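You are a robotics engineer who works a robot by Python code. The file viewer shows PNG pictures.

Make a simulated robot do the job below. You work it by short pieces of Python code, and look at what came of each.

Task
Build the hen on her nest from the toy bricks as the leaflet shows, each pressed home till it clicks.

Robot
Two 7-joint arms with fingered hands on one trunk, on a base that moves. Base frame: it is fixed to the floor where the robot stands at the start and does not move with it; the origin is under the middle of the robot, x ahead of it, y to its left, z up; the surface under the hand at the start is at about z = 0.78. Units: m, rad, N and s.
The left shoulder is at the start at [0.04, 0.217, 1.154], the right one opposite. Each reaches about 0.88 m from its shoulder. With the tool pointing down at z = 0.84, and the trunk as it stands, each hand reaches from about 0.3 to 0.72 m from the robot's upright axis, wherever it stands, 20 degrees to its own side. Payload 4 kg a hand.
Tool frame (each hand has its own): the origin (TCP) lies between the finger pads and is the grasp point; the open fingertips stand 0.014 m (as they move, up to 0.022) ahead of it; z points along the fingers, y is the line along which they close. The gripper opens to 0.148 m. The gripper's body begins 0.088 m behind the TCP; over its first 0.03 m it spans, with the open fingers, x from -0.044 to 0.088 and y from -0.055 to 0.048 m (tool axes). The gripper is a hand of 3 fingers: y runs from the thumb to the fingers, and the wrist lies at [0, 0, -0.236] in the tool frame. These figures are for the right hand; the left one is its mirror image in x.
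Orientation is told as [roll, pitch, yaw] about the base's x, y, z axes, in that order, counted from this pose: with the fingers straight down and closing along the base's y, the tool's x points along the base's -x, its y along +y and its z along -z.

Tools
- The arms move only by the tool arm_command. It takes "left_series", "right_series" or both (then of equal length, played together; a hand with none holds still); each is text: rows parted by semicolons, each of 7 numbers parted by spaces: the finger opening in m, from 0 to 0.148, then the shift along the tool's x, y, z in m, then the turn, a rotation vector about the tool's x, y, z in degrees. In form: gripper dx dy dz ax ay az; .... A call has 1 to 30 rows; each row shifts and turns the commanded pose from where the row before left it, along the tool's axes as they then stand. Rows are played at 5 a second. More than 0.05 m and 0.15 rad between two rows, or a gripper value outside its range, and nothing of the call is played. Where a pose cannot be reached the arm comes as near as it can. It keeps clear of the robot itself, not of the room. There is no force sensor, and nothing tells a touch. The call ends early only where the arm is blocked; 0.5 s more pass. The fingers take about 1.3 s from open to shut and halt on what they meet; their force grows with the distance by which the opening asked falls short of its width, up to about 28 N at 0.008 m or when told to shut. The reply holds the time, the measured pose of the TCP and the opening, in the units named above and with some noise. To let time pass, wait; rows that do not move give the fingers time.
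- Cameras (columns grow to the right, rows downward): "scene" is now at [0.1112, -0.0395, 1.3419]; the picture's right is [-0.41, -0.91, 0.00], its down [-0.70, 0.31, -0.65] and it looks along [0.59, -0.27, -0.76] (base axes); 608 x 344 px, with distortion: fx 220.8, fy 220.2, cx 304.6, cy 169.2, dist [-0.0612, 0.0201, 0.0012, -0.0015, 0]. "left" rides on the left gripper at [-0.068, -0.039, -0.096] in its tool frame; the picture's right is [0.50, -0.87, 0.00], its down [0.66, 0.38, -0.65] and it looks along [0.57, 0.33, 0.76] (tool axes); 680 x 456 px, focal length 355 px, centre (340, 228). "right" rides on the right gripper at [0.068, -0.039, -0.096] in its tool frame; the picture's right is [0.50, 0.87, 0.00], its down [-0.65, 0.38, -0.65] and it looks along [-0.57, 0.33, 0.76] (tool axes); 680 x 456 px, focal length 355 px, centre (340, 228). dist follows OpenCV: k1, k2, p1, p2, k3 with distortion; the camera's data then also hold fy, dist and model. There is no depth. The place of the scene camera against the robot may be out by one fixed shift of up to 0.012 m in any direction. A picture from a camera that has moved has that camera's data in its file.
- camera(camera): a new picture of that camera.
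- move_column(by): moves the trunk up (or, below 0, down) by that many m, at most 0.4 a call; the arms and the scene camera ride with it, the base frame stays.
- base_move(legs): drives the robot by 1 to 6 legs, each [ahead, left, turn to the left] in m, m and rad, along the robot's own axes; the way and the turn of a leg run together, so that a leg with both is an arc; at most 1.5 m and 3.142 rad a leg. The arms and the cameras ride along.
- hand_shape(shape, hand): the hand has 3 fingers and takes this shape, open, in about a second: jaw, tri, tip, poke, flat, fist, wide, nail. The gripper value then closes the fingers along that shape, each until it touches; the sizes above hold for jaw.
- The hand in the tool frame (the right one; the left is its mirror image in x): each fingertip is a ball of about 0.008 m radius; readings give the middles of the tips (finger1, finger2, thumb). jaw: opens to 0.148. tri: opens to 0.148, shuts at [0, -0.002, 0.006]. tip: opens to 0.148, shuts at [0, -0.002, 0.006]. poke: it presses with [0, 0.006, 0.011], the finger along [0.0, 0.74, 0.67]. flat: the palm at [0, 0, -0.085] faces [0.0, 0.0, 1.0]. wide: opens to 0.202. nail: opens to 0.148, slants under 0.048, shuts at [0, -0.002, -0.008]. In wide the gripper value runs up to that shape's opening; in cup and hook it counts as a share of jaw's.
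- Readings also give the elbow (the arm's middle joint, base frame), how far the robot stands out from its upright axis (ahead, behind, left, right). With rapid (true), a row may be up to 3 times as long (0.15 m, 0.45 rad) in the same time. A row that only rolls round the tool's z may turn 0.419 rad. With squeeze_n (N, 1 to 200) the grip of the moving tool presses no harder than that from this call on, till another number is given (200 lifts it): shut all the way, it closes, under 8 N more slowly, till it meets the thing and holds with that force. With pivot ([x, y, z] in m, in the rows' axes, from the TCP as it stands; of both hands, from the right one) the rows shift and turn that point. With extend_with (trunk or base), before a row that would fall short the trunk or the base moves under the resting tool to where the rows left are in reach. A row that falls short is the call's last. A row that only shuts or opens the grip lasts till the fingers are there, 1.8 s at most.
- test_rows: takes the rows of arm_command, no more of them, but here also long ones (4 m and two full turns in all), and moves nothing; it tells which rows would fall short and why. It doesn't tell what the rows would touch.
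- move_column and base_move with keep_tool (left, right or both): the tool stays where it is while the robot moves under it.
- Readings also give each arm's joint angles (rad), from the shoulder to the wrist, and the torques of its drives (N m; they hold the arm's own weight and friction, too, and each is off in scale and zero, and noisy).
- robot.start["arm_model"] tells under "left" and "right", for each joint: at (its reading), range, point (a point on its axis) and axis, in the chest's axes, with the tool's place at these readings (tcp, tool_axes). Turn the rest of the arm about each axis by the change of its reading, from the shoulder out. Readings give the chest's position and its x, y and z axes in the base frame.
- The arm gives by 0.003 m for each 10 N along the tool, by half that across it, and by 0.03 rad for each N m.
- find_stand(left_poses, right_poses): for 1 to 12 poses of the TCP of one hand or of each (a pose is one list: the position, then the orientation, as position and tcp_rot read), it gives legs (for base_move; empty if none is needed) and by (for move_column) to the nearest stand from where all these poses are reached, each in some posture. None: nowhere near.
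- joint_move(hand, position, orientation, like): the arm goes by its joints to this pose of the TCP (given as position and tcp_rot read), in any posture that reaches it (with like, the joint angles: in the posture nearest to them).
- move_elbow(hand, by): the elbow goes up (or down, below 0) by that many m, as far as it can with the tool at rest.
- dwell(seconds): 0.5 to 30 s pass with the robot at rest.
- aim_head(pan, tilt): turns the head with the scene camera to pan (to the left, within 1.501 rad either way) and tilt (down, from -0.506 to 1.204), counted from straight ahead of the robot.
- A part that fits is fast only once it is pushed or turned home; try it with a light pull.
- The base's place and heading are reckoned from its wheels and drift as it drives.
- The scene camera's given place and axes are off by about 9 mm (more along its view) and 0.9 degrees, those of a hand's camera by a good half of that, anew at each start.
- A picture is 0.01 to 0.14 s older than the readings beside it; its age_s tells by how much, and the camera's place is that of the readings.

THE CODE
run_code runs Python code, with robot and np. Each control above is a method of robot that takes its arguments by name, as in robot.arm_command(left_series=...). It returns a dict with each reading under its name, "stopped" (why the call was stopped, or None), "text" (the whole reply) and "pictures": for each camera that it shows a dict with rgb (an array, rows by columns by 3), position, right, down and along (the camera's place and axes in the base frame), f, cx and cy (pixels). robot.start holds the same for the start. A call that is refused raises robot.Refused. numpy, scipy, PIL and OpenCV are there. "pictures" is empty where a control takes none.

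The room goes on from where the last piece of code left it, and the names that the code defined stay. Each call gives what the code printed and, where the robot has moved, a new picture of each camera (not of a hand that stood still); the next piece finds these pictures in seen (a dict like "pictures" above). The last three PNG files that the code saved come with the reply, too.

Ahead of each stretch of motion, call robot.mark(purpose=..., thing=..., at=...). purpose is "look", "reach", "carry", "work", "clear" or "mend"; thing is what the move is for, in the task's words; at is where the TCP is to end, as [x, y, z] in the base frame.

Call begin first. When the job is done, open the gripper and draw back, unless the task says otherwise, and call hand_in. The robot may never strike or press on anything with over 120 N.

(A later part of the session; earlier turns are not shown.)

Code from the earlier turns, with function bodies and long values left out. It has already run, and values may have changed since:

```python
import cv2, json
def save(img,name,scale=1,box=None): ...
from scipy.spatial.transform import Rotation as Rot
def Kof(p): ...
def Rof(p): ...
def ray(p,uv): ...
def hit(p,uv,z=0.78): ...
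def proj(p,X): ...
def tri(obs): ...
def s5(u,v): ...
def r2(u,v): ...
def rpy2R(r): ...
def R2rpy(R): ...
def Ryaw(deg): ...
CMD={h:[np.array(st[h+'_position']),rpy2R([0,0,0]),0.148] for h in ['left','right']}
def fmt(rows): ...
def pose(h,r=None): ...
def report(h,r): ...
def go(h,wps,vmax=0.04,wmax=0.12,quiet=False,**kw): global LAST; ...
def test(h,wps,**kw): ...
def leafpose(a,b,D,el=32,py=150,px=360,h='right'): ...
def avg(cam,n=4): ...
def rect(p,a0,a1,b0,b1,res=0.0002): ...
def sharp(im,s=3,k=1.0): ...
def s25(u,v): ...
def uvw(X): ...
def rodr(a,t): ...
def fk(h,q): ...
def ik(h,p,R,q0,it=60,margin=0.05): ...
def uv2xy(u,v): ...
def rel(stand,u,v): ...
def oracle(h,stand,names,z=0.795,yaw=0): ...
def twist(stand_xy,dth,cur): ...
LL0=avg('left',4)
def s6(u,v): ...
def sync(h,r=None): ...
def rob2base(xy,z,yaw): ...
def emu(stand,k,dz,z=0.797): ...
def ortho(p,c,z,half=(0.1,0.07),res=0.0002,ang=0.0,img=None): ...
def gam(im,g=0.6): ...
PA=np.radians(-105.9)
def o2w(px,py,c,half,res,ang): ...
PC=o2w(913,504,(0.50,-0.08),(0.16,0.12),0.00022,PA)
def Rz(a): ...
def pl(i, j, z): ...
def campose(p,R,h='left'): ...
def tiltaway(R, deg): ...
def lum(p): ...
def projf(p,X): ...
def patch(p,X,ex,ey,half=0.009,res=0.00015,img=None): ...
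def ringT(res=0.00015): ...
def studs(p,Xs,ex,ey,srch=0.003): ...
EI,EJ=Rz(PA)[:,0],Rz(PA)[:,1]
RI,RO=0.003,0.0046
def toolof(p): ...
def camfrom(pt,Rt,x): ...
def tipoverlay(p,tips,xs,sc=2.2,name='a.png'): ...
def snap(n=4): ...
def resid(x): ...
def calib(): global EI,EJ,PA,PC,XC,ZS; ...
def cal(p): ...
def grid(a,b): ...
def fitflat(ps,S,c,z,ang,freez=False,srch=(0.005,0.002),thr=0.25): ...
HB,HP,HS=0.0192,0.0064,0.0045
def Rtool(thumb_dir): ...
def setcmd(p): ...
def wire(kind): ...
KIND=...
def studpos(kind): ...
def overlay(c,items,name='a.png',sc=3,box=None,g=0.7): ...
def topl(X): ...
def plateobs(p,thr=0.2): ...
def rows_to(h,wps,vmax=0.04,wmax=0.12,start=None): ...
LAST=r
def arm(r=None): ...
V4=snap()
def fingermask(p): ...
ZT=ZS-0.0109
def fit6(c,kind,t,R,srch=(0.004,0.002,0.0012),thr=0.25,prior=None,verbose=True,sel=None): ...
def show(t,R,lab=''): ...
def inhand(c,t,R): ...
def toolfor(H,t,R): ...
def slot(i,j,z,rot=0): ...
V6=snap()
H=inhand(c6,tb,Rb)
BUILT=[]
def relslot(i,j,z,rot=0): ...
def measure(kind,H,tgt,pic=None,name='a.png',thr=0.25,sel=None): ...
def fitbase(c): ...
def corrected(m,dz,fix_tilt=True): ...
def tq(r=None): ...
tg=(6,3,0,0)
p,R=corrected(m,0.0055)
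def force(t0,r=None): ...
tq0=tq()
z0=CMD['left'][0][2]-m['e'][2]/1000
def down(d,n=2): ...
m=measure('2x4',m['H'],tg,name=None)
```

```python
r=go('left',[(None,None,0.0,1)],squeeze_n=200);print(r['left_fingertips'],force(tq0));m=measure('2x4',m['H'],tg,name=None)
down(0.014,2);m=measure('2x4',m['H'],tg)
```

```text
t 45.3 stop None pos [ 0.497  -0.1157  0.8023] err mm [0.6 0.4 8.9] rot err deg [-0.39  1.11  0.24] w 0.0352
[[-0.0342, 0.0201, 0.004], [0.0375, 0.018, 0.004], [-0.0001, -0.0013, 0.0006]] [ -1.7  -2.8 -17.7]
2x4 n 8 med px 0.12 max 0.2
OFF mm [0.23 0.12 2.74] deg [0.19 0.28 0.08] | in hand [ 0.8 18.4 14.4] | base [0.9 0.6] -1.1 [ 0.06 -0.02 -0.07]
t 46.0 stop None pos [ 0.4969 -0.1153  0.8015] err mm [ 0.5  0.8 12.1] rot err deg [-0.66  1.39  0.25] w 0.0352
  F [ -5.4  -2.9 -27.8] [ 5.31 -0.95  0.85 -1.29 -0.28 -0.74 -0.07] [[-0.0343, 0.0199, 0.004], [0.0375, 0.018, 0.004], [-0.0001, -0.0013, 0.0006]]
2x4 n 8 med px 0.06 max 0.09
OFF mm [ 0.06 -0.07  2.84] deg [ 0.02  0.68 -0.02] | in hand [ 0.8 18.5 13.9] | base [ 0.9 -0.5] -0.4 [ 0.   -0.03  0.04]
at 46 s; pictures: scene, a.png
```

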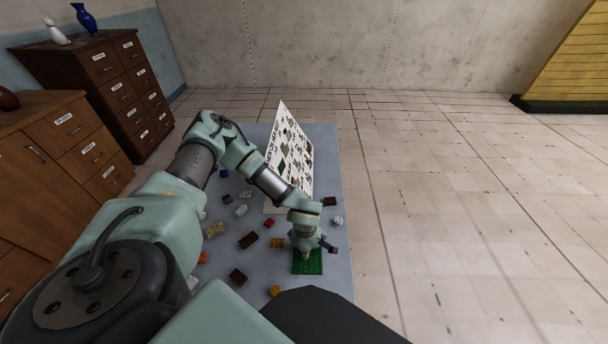

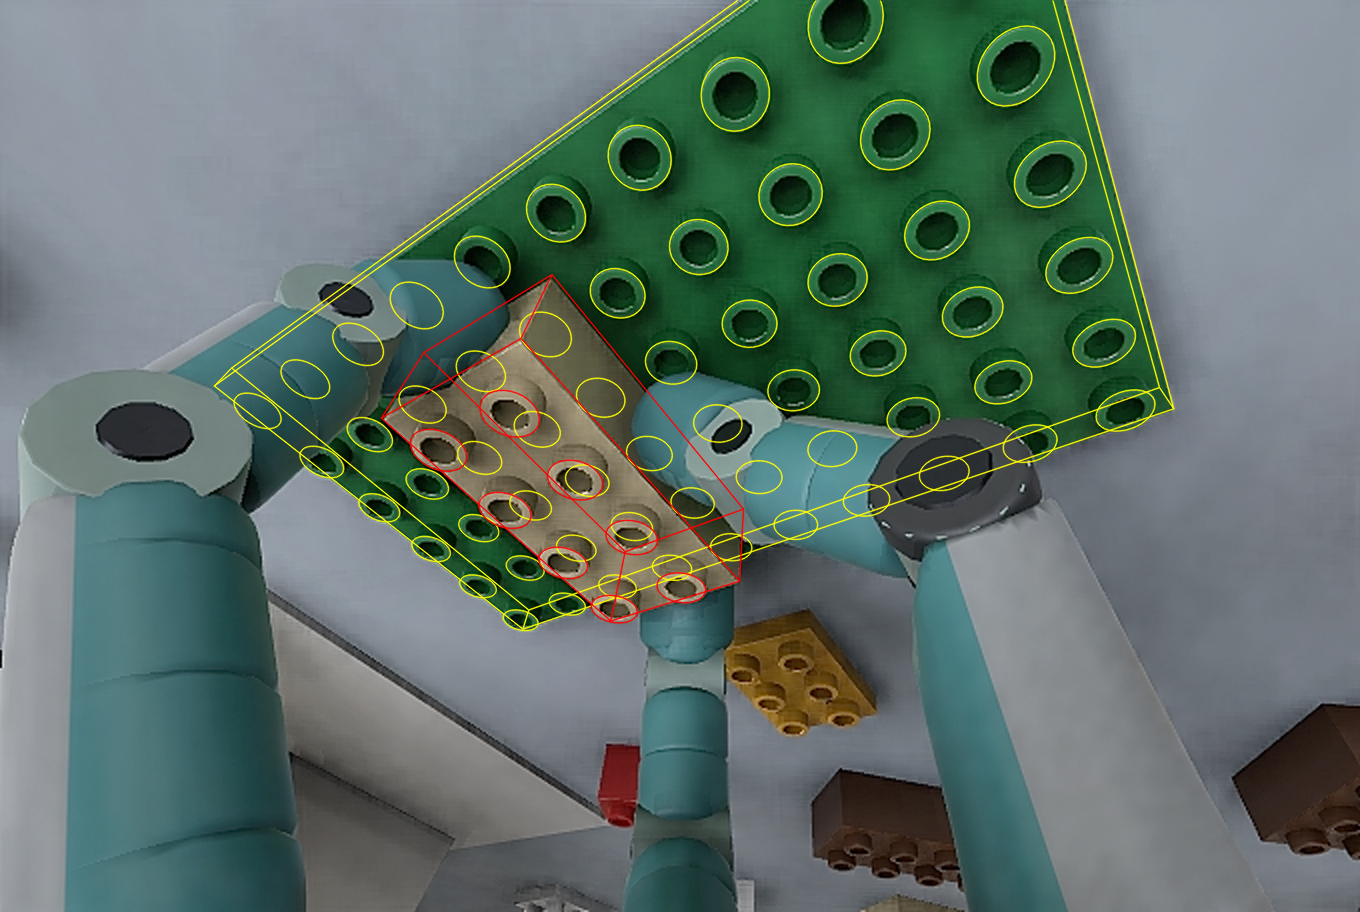

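```python
m0=m
c=m['c'];pm=c['pt'].copy()
top=m['tt']+[0,0,HB+HS]     # stud top when home
Rv=Rtool(PA+np.pi)
robot.mark(purpose='work',thing='tan 2x4 brick',at=(top+[0,0,0.014]).tolist())
p=CMD['left'][0].copy();p[2]=pm[2]+0.0015
r=go('left',[(p,None,0.0,2),(p,None,0.084,1),(p+[0,0,0.027],None,0.084,2),(top+[0,0,0.022],Rv,0.03,2),(None,None,0.0,1)]);arm()
V7=snap();c=cal(V7);tp,Rp=fitbase(c);show(tp,Rp,'base');ts,Rs=relslot(*tg)
tb,Rb,q=fit6(c,'2x4',tp+Rp@(ts+[0,0,0.003]),Rp@Rs);show(tb,Rb,'brick');show(c['pt'],np.eye(3),'tcp')
overlay(c,[('base',tp,Rp,(255,255,0)),('2x4',tb,Rb,(255,0,0))],sc=2,box=(0,0,680,456))
```

```text
t 51.9 stop None pos [ 0.4921 -0.1374  0.8298] err mm [ 2.7 -2.1 -1.5] rot err deg [-0.29  0.02  0.17] w 0.0
  q [1.496, 0.838, -2.19, 2.005, -2.274, 1.166, -1.581] elbow [0.701, -0.2336, 1.2293] tips [[-0.0057, 0.0032, 0.0069], [0.0049, 0.0027, 0.0051], [0.0009, -0.0054, 0.0063]]
few studs [0.   0.   0.16 0.15 0.18 0.14 0.   0.15 0.16 0.15 0.16 0.13 0.   0.31 0.25 0.25 0.26 0.23 0.12 0.   0.   0.12 0.11 0.1  0.   0.25 0.   0.28 0.29 0.14 0.13
 0.14 0.1  0.11 0.21 0.16 0.   0.13 0.12 0.   0.   0.   0.   0.16 0.15 0.12 0.04 0.03 0.   0.   0.04 0.   0.2  0.06 0.   0.   0.03 0.   0.   0.  ]
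base plate frame mm [0. 0. 0.] rpy [0. 0. 0.]
few studs [0.   0.12 0.   0.18 0.   0.   0.   0.  ]
brick plate frame mm [16.   0.   9.4] rpy [0. 0. 0.]
tcp plate frame mm [17.22  0.95 51.55] rpy [  0.     0.   105.84]
at 52 s; pictures: scene, left, a.png
```

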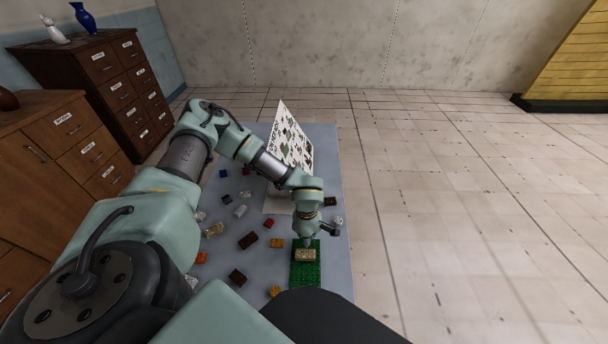

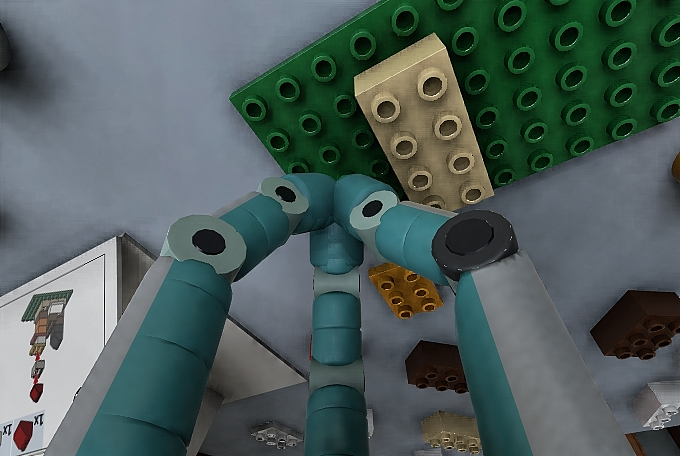

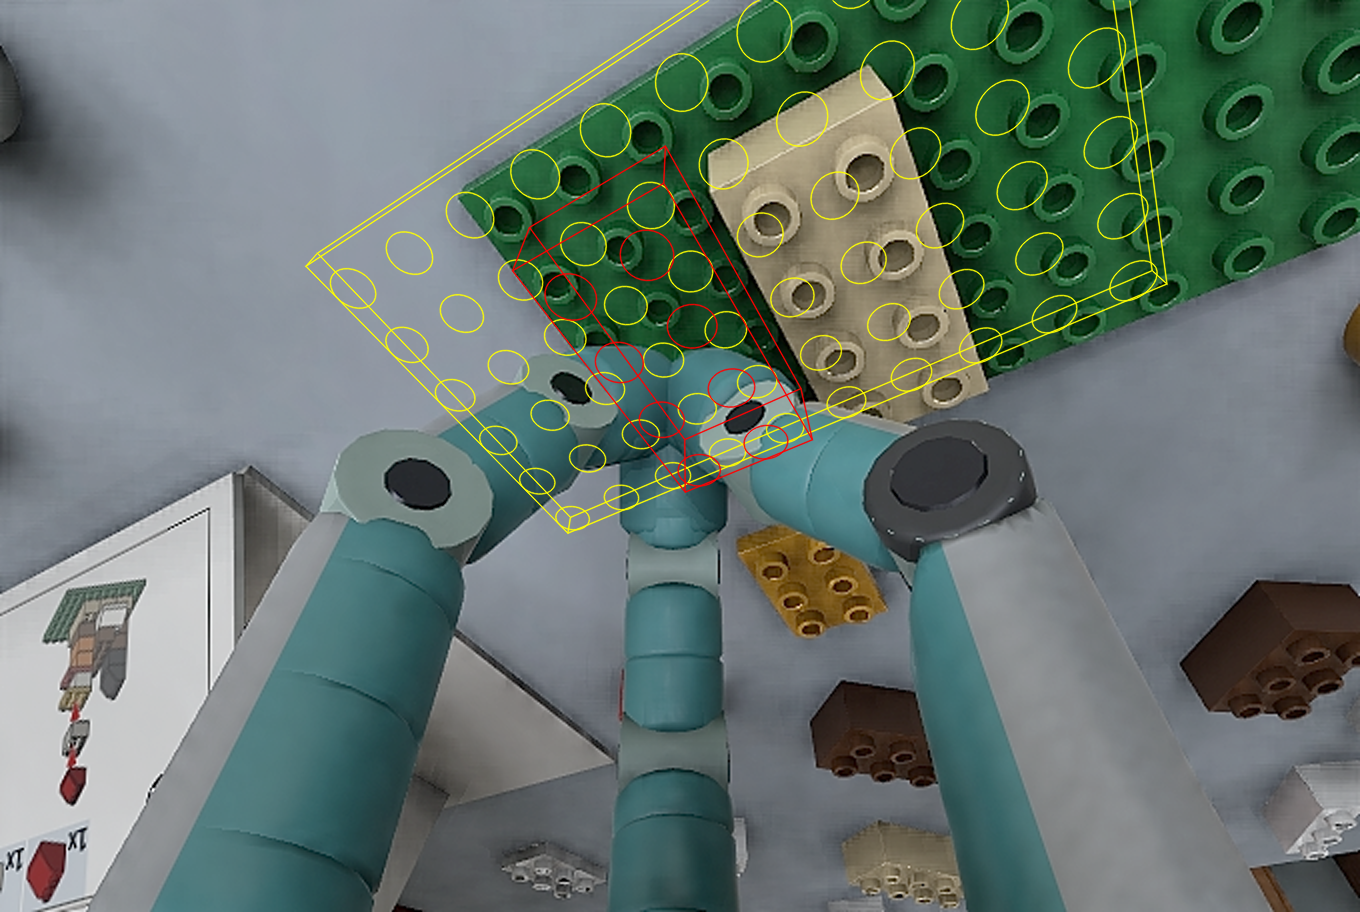

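```python
PC0=PC.copy();PA0=PA
def greenmask(c):
    f=cv2.GaussianBlur(c['rgb'],(0,0),1).astype(np.float32);R_,G_,B_=f[...,0],f[...,1],f[...,2]
    g=(G_>1.5*R_+2)&(G_>1.25*B_+1)
    tab=(B_>R_*1.04)&(B_>G_*1.0)&(B_<R_*1.4)&(B_>45)
    return g.astype(np.float32),tab.astype(np.float32)
def findbase(c,rng=0.05,arng=8):
    g,tab=greenmask(c);res=0.001;best=None
    for a in np.radians(np.arange(-arng,arng+0.1,1)):
        go_=ortho(c,PC,ZT+HP,(0.08+rng,0.048+rng),res,PA+a,g);to=ortho(c,PC,ZT+HP,(0.08+rng,0.048+rng),res,PA+a,tab)
        sc=cv2.matchTemplate((go_-to).astype(np.float32),np.ones((97,161),np.float32),cv2.TM_CCORR)-go_.sum()
        iy,ix=np.unravel_index(sc.argmax(),sc.shape);n=(sc.shape[0]-1)/2
        if best is None or sc.max()>best[0]:best=(sc.max(),PC+(Rz(PA+a)@[(ix-n)*res,(n-iy)*res,0])[:2],PA+a)
    return best[1],best[2]
def setplate(tp,Rp):
    global PC,PA,EI,EJ
    PC=tp[:2].copy();PA=np.arctan2(Rp[1,0],Rp[0,0]);EI,EJ=Rz(PA)[:,0],Rz(PA)[:,1]
def relocate(c,**kw):
    pc,pa=findbase(c,**kw);tp,Rp,q=fit6(c,'base',np.r_[pc,ZT],Rz(pa),(0.004,0.002,0.0012),thr=0.4);show(tp,Rp,'base');setplate(tp,Rp)
    print('plate from its start place, mm',((PC-PC0)*1000).round(1),'deg',np.degrees(PA-PA0).round(1));return tp,Rp
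tp,Rp=relocate(c)
tb,Rb,q=fit6(c,'2x4',tp+Rp@(ts+[0,0,0.003]),Rp@Rs);print((Rp.T@(tb-tp)-ts)*1000,Rot.from_matrix(Rp.T@Rb).as_rotvec(degrees=True))
overlay(c,[('base',tp,Rp,(255,255,0)),('2x4',tb,Rb,(255,0,0))],sc=2,box=(0,0,680,456))
```

```text
base n 29 med px 0.07 max 0.27
base plate frame mm [-37.58   5.2    0.55] rpy [ 0.04  0.06 -0.74]
plate from its start place, mm [15.3 34.7] deg -0.7
2x4 n 8 med px 0.04 max 0.11
[-0.0728 -0.0078  2.6563] [0.1557 1.1886 0.1006]
at 52 s; pictures: a.png
```

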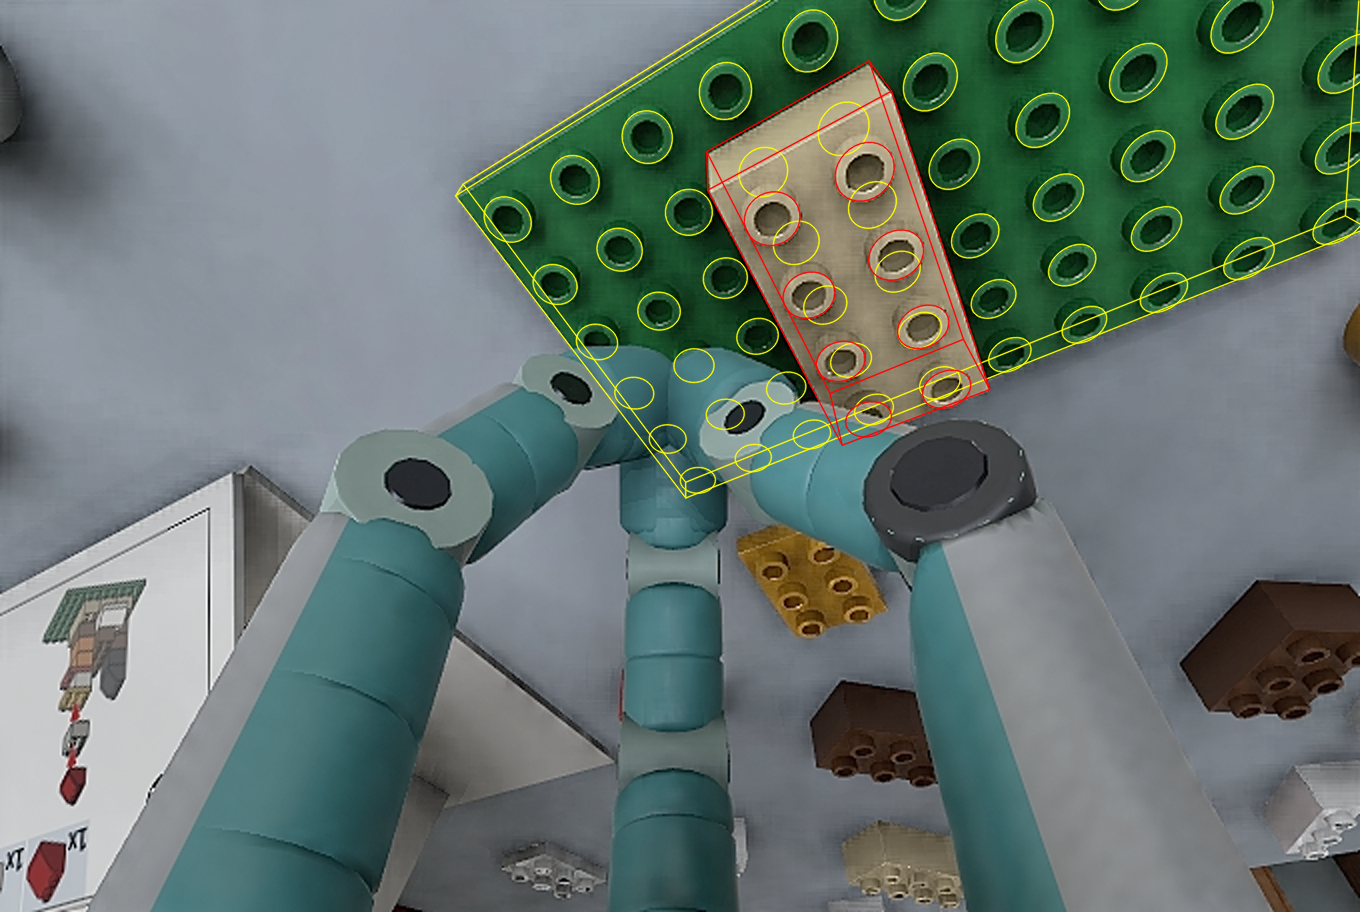

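```python
def heights(kind,tg,dz=0.002,pic=None,name=None,thr=0.25):
    p=pic or snap();c=cal(p);tp,Rp=fitbase(c);ts,Rs=relslot(*tg)
    tb,Rb,q=fit6(c,kind,tp+Rp@(ts+[0,0,dz]),Rp@Rs,srch=(0.003,0.0015),thr=thr)
    print('  brick off',((Rp.T@(tb-tp)-ts)*1000).round(2),Rot.from_matrix(Rp.T@Rb@Rs.T).as_rotvec(degrees=True).round(2),'| tcp',(Rp.T@(c['pt']-tp)-ts).round(4)*1000,'| base',topl(tp)[:2].round(1))
    if name: overlay(c,[('base',tp,Rp,(255,255,0)),(kind,tp+Rp@ts,Rp@Rs,(255,0,0))],name,sc=2,box=(0,0,680,456))
    return c,tp,Rp
top=tp+Rp@(ts+[0,0,HB+HS]);Rv=Rtool(PA+np.pi)
robot.mark(purpose='work',thing='tan 2x4 brick',at=(top+[0,0,0.014]).tolist())
off=CMD['left'][0]-c['pt'];print(off*1000)
r=go('left',[(top+off+[0,0,0.022],Rv,0.0,3)]);tq0=tq();heights('2x4',tg)
z0=top[2]+0.014
down(0.006,4);heights('2x4',tg)
down(0.013,3);heights('2x4',tg,name='a.png');
```

```text
[-1.3133  0.6832  0.1598]
t 53.1 stop None pos [ 0.5042 -0.1004  0.8305] err mm [ 0.4 -1.3 -1.9] rot err deg [0.11 0.38 0.16] w 0.0
2x4 n 3 med px 0.0 max 0.0
  brick off [-0.18 -0.32  2.83] [-0.17  1.23  0.13] | tcp [ 0.7 -0.9 45.8] | base [0.  0.1]
t 54.3 stop None pos [ 0.5044 -0.0997  0.8249] err mm [ 0.6 -0.6  6.7] rot err deg [ 0.26  0.46 -0.01] w 0.0
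  F [ -2.3  -6.6 -17.5] [ 8.99  0.24  1.71 -1.59 -0.9  -0.64 -0.1 ] [[-0.003, 0.004, 0.0061], [0.006, 0.004, 0.0059], [-0.0004, -0.0044, 0.0052]]
2x4 n 3 med px 0.0 max 0.0
  brick off [ 0.08 -0.1   1.64] [ 2.32  0.78 -0.07] | tcp [-0.4 -2.1 39.3] | base [0.4 0.6]
t 55.2 stop None pos [ 0.5059 -0.0991  0.8233] err mm [ 2.1  0.  12.1] rot err deg [0.15 0.49 0.1 ] w 0.0
  F [ -7.   -4.4 -32.1] [ 5.09 -1.48  0.64 -2.48 -1.1  -1.26 -0.13] [[-0.003, 0.004, 0.0061], [0.006, 0.004, 0.0059], [-0.0004, -0.0036, 0.0036]]
2x4 n 3 med px 0.0 max 0.0
  brick off [-0.45 -0.27  0.21] [-0.15  0.7   0.22] | tcp [-1.1 -1.3 37.4] | base [-0.2  0.2]
at 55 s; pictures: scene, left, a.png
```

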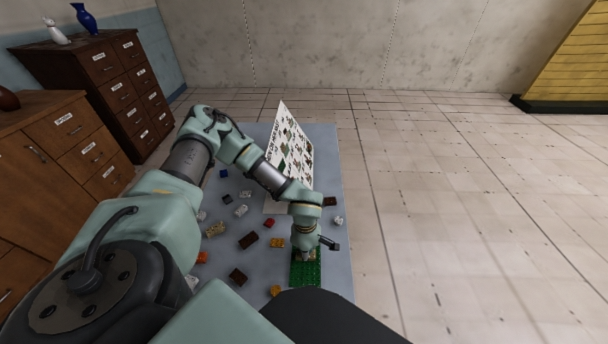

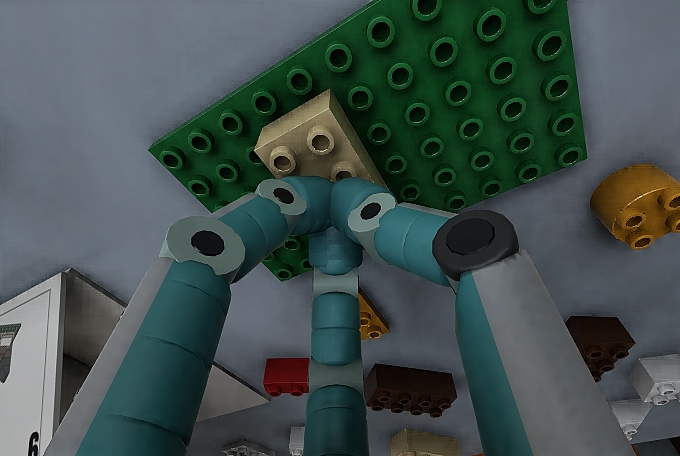

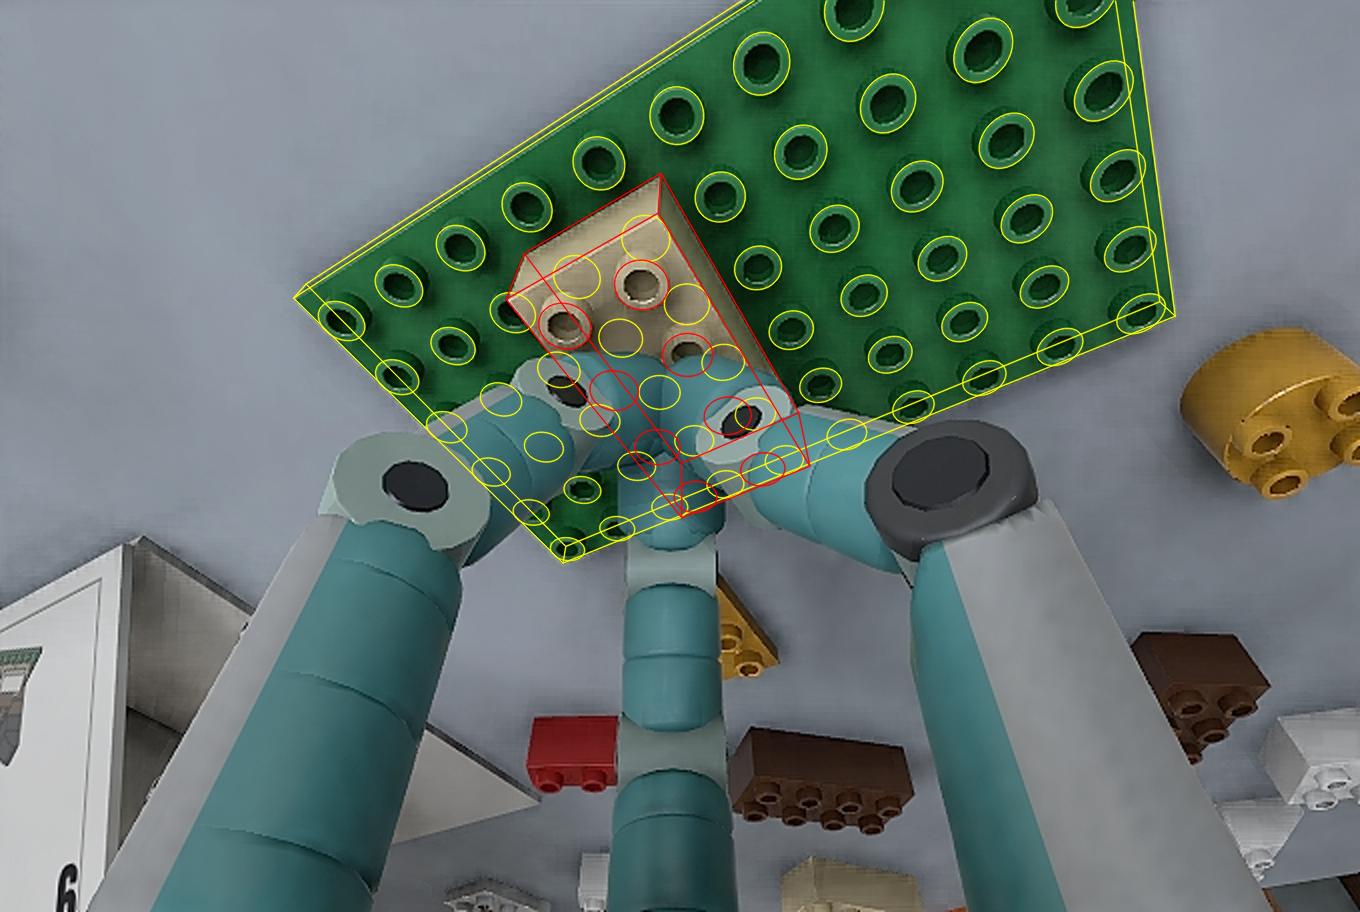

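```python
down(0.016,1);heights('2x4',tg)
robot.mark(purpose='clear',thing='tan 2x4 brick',at=(top+[0,0,0.05]).tolist())
r=go('left',[(top+[0,0,0.022],None,0.0,2),(top+[0,0,0.05],None,0.09,3)]);arm()
V8=snap();c,tp,Rp=heights('2x4',tg,0.0,V8,name='a.png')
```

```text
t 55.7 stop None pos [ 0.5058 -0.0989  0.8231] err mm [ 2.   0.2 14.9] rot err deg [0.05 0.58 0.05] w 0.0
  F [-10.6  -4.8 -41.3] [ 3.68 -2.61 -0.14 -3.8  -1.36 -1.54 -0.03] [[-0.003, 0.004, 0.0061], [0.006, 0.004, 0.0059], [-0.0004, -0.0036, 0.0036]]
2x4 n 3 med px 0.0 max 0.0
  brick off [-0.53 -0.32  0.06] [-0.34  0.86  0.33] | tcp [-1.2 -1.4 37.3] | base [-0.2  0.2]
t 57.4 stop None pos [ 0.506  -0.1003  0.8612] err mm [ 0.8 -0.5  1. ] rot err deg [0.08 0.27 0.05] w 0.0858
  q [1.543, 0.866, -2.187, 2.189, -2.346, 1.262, -1.491] elbow [0.7085, -0.2345, 1.2392] tips [[-0.0441, 0.0247, 0.0067], [0.0441, 0.0251, 0.0066], [-0.0001, -0.0505, 0.0058]]
2x4 n 8 med px 0.05 max 0.12
  brick off [ 0.03  0.11 -0.09] [0.24 0.06 0.07] | tcp [-0.9  1.3 76. ] | base [ 0.5 -0. ]
at 57 s; pictures: scene, left, a.png
```

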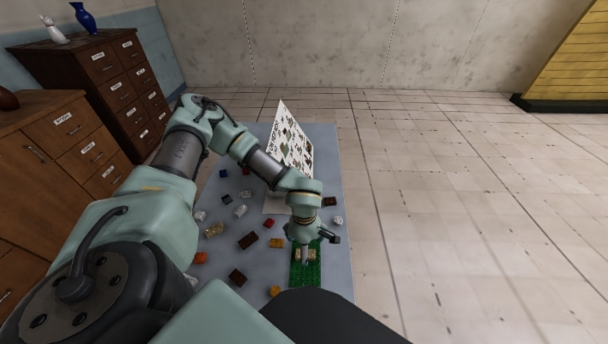

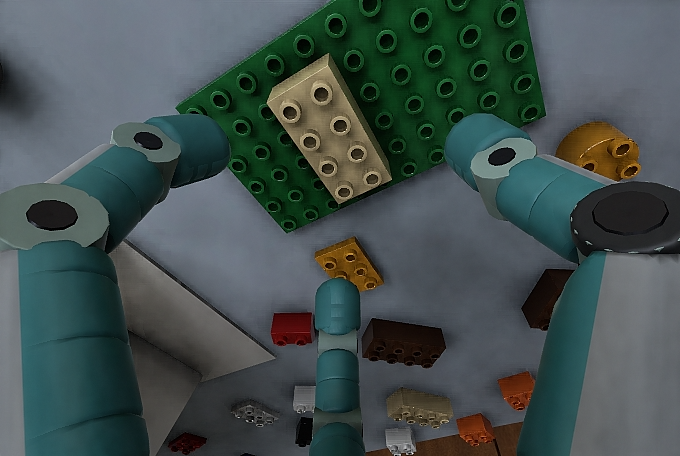

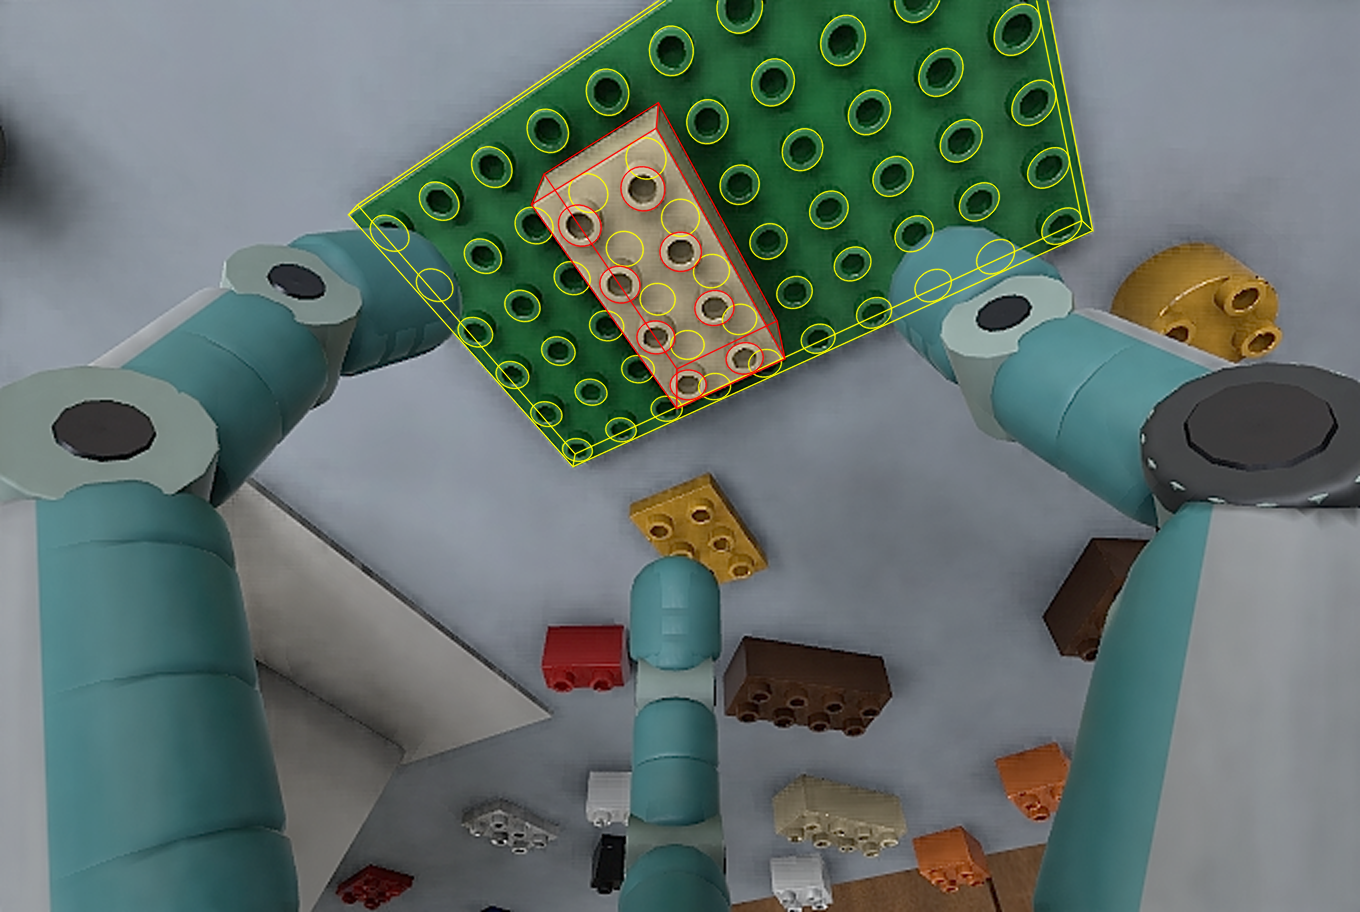

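```python
BUILT.append(('2x4',tg));setplate(tp,Rp)
def ringmap(c,cen,z,half,res=0.0004):
    im=ortho(c,cen,z,(half+0.006,half+0.006),res,0.0,lum(c));T=ringT(res)
    val=ortho(c,cen,z,(half+0.006,half+0.006),res,0.0,np.ones((456,680),np.float32))>0.99
    m=cv2.filter2D(im,-1,T)*cv2.erode(val.astype(np.uint8),np.ones((25,25),np.uint8))
    return m
def findbrick(cs,kind,cen,rng=0.02,angs=None,res=0.0004):
    S=studpos(kind);z=ZT+S[0,2];half=rng+0.032
    m=sum(ringmap(c,cen,z,half,res) for c in cs);m=cv2.GaussianBlur(np.clip(m,-0.3,0.8*len(cs)),(0,0),1.2);n=(m.shape[0]-1)//2;k=int(rng/res);best=None
    if angs is None: angs=np.arange(0,360 if KIND[kind][3]=='slope' else 180,2.)
    for a in np.radians(angs):
        P=S@Rz(a).T;acc=0
        for q in P:
            dx,dy=int(round(q[0]/res)),-int(round(q[1]/res));acc=acc+m[n+dy-k:n+dy+k+1,n+dx-k:n+dx+k+1]
        iy,ix=np.unravel_index(acc.argmax(),acc.shape)
        if best is None or acc.max()>best[0]:best=(acc.max(),np.array([cen[0]+(ix-k)*res,cen[1]-(iy-k)*res]),a)
    return best[1],best[2],best[0]/len(S)/len(cs)
cL,c8,c4=cal(LL0),cal(V8),cal(V4)
L0={'tanB':('2x4',(335,632)),'brown24':('2x4',(418,541)),'brown1':('2x3',(586,602)),'or1':('2x2',(466,680)),'or2':('2x2',(365,703)),'white1':('2x2',(610,673)),'white2':('s2x3',(547,709)),'white4':('s2x3',(231,535)),'white3':('2x2',(256,667)),'red':('s2x2',(329,441)),'yel':('p2x3',(463,439)),'yelr':('round',(695,517)),'egg':('round',(380,32))}
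LOOSE={}
for k,(kind,uv) in L0.items():
    X=hit(cL,np.array(uv)/2.2,ZT+KIND[kind][2]*0.6)[0];cs=[cL]+([c8] if k in('tanB','brown24','red') else [])
    xy,a,scv=findbrick(cs,kind,X,0.01);LOOSE[k]=[kind,xy,a];print(k,X[:2],xy,round(np.degrees(a)),round(scv,2))
def items(col=(255,0,0)): return [(v[0],np.r_[v[1],ZT],Rz(v[2]),col) for v in LOOSE.values()]
overlay(cL,items(),'a.png',sc=5,box=(70,165,350,345));overlay(c8,items(),'b.png',sc=3.5,box=(170,220,580,456))
```

```text
tanB [ 0.7914 -0.2736] [ 0.7934 -0.2724] 108 0.21
brown24 [ 0.6767 -0.2025] [ 0.6807 -0.2025] 120 0.27
brown1 [ 0.7185 -0.0824] [ 0.7217 -0.0828] 40 0.21
or1 [ 0.8357 -0.1749] [ 0.8377 -0.1757] 76 0.1
or2 [ 0.8858 -0.2616] [ 0.8894 -0.2628] 80 0.14
white1 [ 0.8032 -0.0571] [ 0.8052 -0.0579] 60 0.22
white2 [ 0.8652 -0.1069] [ 0.8696 -0.1065] 56 0.15
white4 [ 0.6956 -0.3298] [ 0.7016 -0.3382] 310 0.34
white3 [ 0.8502 -0.3433] [ 0.8514 -0.3477] 56 0.14
red [ 0.5973 -0.2511] [ 0.5921 -0.2443] 134 0.18
yel [ 0.5856 -0.1705] [ 0.5872 -0.1713] 72 0.3
yelr [ 0.6167 -0.0146] [ 0.6159 -0.0146] 84 0.22
egg [ 0.3573 -0.1963] [ 0.3573 -0.1955] 76 0.42
at 57 s; pictures: a.png, b.png
```

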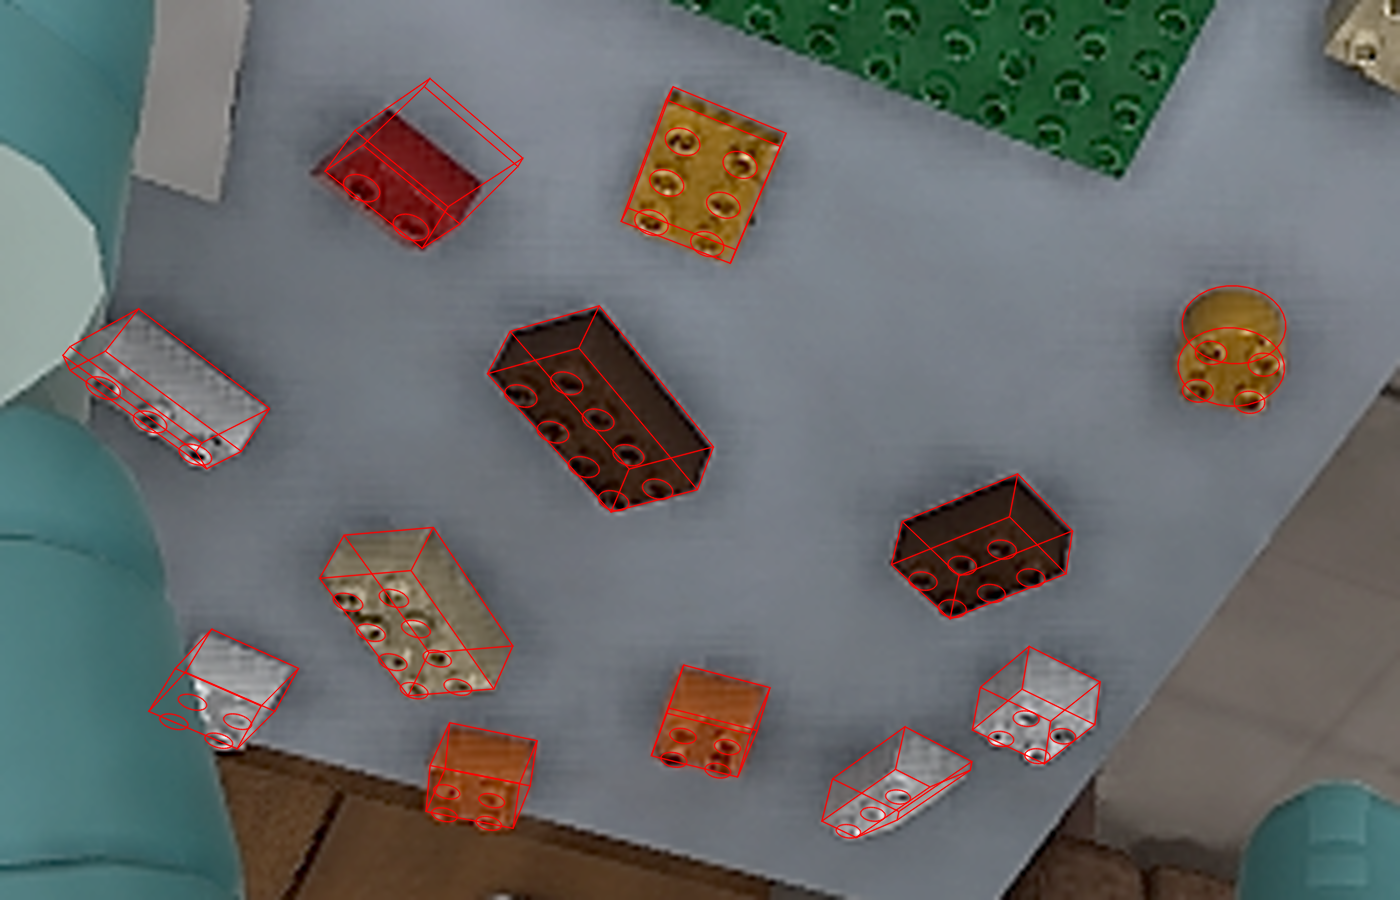

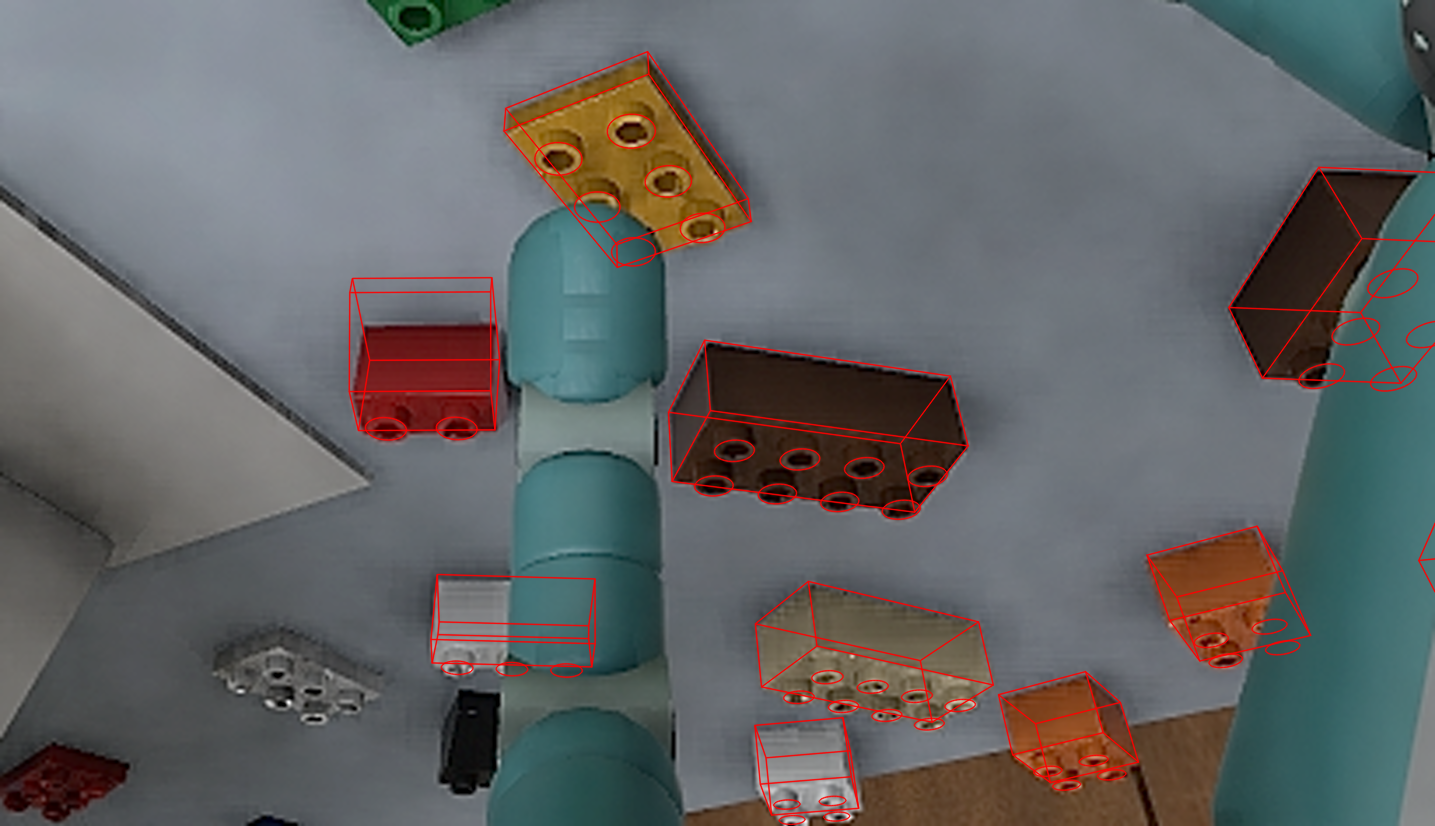

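```python
LOOSE['red']=['s2x2',LOOSE['red'][1]-0.016*np.array([np.cos(LOOSE['red'][2]),np.sin(LOOSE['red'][2])]),LOOSE['red'][2]+np.pi]
ct=camfrom(np.zeros(3),np.eye(3),XC)
er=np.array([np.cos(np.radians(150)),np.sin(np.radians(150)),0]);en=np.array([np.cos(np.radians(240)),np.sin(np.radians(240)),0])
for lab,uv in {'r82':[(63,112),(27,216)],'r56':[(124,133),(34,215)],'r40':[(176,148),(76,213)],'r6':[(286,195),(208,243)]}.items():
    out=[]
    for q,hw in zip(uv,(0.0105,0.0125)):
        v=ray(ct,q)[0];t=(hw-ct['position']@en)/(v@en);X=ct['position']+t*v;out.append((round(X@er,4),round(X[2],4)))
    print(lab,out,np.hypot(out[0][0]-out[1][0],out[0][1]-out[1][1]))
```

```text
r82 [(np.float64(0.0763), np.float64(-0.0194)), (np.float64(0.0648), np.float64(-0.0515))] 0.03409780051557578
r56 [(np.float64(0.0643), np.float64(-0.0174)), (np.float64(0.0642), np.float64(-0.0509))] 0.03350014925339886
r40 [(np.float64(0.0532), np.float64(-0.0143)), (np.float64(0.0597), np.float64(-0.0475))] 0.033830311851947216
r6 [(np.float64(0.0225), np.float64(-0.0132)), (np.float64(0.0374), np.float64(-0.0432))] 0.033496417718914366
at 57 s; pictures: none, as the robot has not moved
```

```python
FR=[0.006,0.04,0.056,0.082];FD=np.array([[0.0225,-0.0132],[0.0532,-0.0143],[0.0643,-0.0174],[0.0763,-0.0194]]);FM=np.array([[0.0374,-0.0432],[0.0597,-0.0475],[0.0642,-0.0509],[0.0648,-0.0515]])
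def handspheres(rs):
    out=[]
    for k,(az,rr) in enumerate(zip((150,30,270),rs)):
        e=np.array([np.cos(np.radians(az)),np.sin(np.radians(az)),0])
        ch=[(rr,0.006,0.0088),(np.interp(rr,FR,FD[:,0]),np.interp(rr,FR,FD[:,1]),0.0115),(np.interp(rr,FR,FM[:,0]),np.interp(rr,FR,FM[:,1]),0.0145),(0.035,-0.092,0.015)]
        for a,b in zip(ch[:-1],ch[1:]):
            for s in np.linspace(0,1,5)[:-1]:
                q=np.array(a)*(1-s)+np.array(b)*s;out.append([*(e*q[0]+[0,0,q[1]]),q[2],k])
        out.append([*(e*0.028+[0,0,-0.11]),0.026,3])
    for z,rr in[(-0.125,0.042),(-0.15,0.042),(-0.18,0.045),(-0.21,0.05),(-0.24,0.06)]:out.append([0,0,z,rr,3])
    out.append([-0.073,-0.042,-0.106,0.022,4]);out.append([-0.055,-0.032,-0.128,0.018,4])
    return np.array(out)
def boxdist(P,t,R,lo,hi):
    q=(P-t)@R;dd=np.maximum(lo-q,q-hi);return np.linalg.norm(np.maximum(dd,0),axis=1)+np.minimum(dd.max(1),0)
def brickdist(P,kind,t,R):
    a,b,h,sl=KIND[kind];q=(P-t)@R
    if sl=='round':
        dd=np.c_[np.hypot(q[:,0],q[:,1])-0.016,np.maximum(-q[:,2],q[:,2]-h)];D=np.linalg.norm(np.maximum(dd,0),axis=1)+np.minimum(dd.max(1),0)
    else:
        D=boxdist(P,t,R,np.array([-a*.008,-b*.008,0]),np.array([a*.008,b*.008,h]))
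        if sl=='slope':D=np.maximum(D,(q[:,0]+q[:,2]-h)*0.7071)
    for s in studpos(kind):
        dd=np.c_[np.hypot(q[:,0]-s[0],q[:,1]-s[1])-RO,np.maximum(h-q[:,2],q[:,2]-s[2])];D=np.minimum(D,np.linalg.norm(np.maximum(dd,0),axis=1)+np.minimum(dd.max(1),0))
    return D
# leaflet in the present frame, from the hand camera
LF=hit(cL,(289/2.2,189/2.2),ZT)[0];LB=hit(cL,(251/2.2,450/2.2),ZT)[0];print(LF,LB,np.linalg.norm(LB-LF))
LEAF=[LF.copy(),np.arctan2(*(LB-LF)[1::-1])];print(np.degrees(LEAF[1]))
def leafdist(P):
    t,a=LEAF;R=Rz(a)
    Rs=R@Rot.from_euler('y',-57.4,degrees=True).as_matrix()
    D=boxdist(P,t,Rs,np.array([0,-0.422,-0.005]),np.array([0.299,0,0.003]))
    D=np.minimum(D,boxdist(P,t,R,np.array([0,-0.422,0]),np.array([0.19,0,0.003])))
    return np.minimum(D,boxdist(P,t,R,np.array([0.1,-0.31,0]),np.array([0.19,-0.11,0.17])))
def clearance(p,R,rs,skip=(),extra=(),n=4):
    Sp=handspheres(rs);P=Sp[:,:3]@R.T+p;res=[]
    obs=[(k,v[0],np.r_[v[1],ZT],Rz(v[2])) for k,v in LOOSE.items() if k not in skip]+[('plate','base',np.r_[PC,ZT],Rz(PA))]
    for kind,tg_ in BUILT:
        ts,Rs=relslot(*tg_);obs.append((str((kind,tg_)),kind,np.r_[PC,ZT]+Rz(PA)@ts,Rz(PA)@Rs))
    for k,kind,t,Rb in list(obs)+list(extra):
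        D=brickdist(P,kind,t,Rb)-Sp[:,3];res.append((round(D.min()*1000,1),k,['f1','f2','th','body','cam'][int(Sp[D.argmin(),4])]))
    D=leafdist(P)-Sp[:,3];res.append((round(D.min()*1000,1),'leaflet',['f1','f2','th','body','cam'][int(Sp[D.argmin(),4])]))
    return [(float(a),b,c_) for a,b,c_ in sorted(res)[:n]]
def gpose(xy,thumb,near,h,tilt=0.0):
    """TCP so that the brick centre lies 'near' m from the tool axis toward the fingers; tips h above the table; tilt>0 lifts the thumb"""
    R=Rtool(thumb);p=np.r_[xy,ZT+h+0.006]+near*np.array([np.cos(thumb),np.sin(thumb),0])
    if tilt:
        piv=p+R@[0,0.016,0.006];dR=Rot.from_rotvec(np.radians(tilt)*R[:,0]).as_matrix();p=piv+dR@(p-piv);R=dR@R
    return p,R
def refit(name,pic=None,rng=0.008,out='a.png',angs=None):
    kind,xy,a=LOOSE[name];p=pic or snap();c=cal(p)
    xy,a,scv=findbrick([c],kind,xy,rng,np.degrees(a)+np.arange(-14,14.1,1) if angs is None else angs)
    x=fitflat([c],studpos(kind)*[1,1,0],xy,ZT+studpos(kind)[0,2],a,freez=len(studpos(kind))>3,srch=(0.002,0.0012),thr=0.2)
    print(name,'score',round(scv,2),'moved mm',((x[:2]-LOOSE[name][1])*1000).round(1),'deg',round(np.degrees(x[3]-LOOSE[name][2]),1),'dz',round((x[2]-ZT-studpos(kind)[0,2])*1000,1))
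    if out: overlay(c,[(kind,np.r_[x[:2],x[2]-studpos(kind)[0,2]],Rz(x[3]),(255,0,0))],out)
    return x,c,scv
g=gpose(LOOSE['tanB'][1],LOOSE['tanB'][2],0.0135,0.015)
print(g[0],clearance(*g,[0.056]*3,skip=['tanB']),(gpose((0,0),0,0,0.015,10)[1]@[0,-0.05,0])[2])
robot.mark(purpose='reach',thing='tan 2x4 brick',at=g[0].tolist())
r=go('left',[(g[0]+[0,0,0.035],g[1],0.096)]);arm()
x,c,scv=refit('tanB')
```

```text
[ 0.4425 -0.2536  0.7796] [ 0.6245 -0.3078  0.7796] 0.18991639737016403
-16.600107900186316
[ 0.7892 -0.2596  0.8006] [(14.1, 'or2', 'f2'), (23.9, 'white4', 'f1'), (40.4, 'or1', 'th'), (43.9, 'white3', 'f2')] 0.008682408883346517
t 60.6 stop None pos [ 0.7901 -0.2619  0.8328] err mm [ 0.9 -2.3 -2.8] rot err deg [0.07 0.14 0.14] w 0.0957
  q [1.396, 1.641, -2.108, 1.848, -2.061, 1.033, -1.972] elbow [0.9718, -0.144, 1.2513] tips [[-0.0481, 0.0277, 0.006], [0.0478, 0.0281, 0.0059], [0.0, -0.0558, 0.0062]]
fit [ 0.7938 -0.2725  0.8041] 108.87 n [8] rms px 0.06
tanB score 0.44 moved mm [ 0.5 -0.1] deg 0.9 dz 0.8
at 61 s; pictures: scene, left, a.png
```

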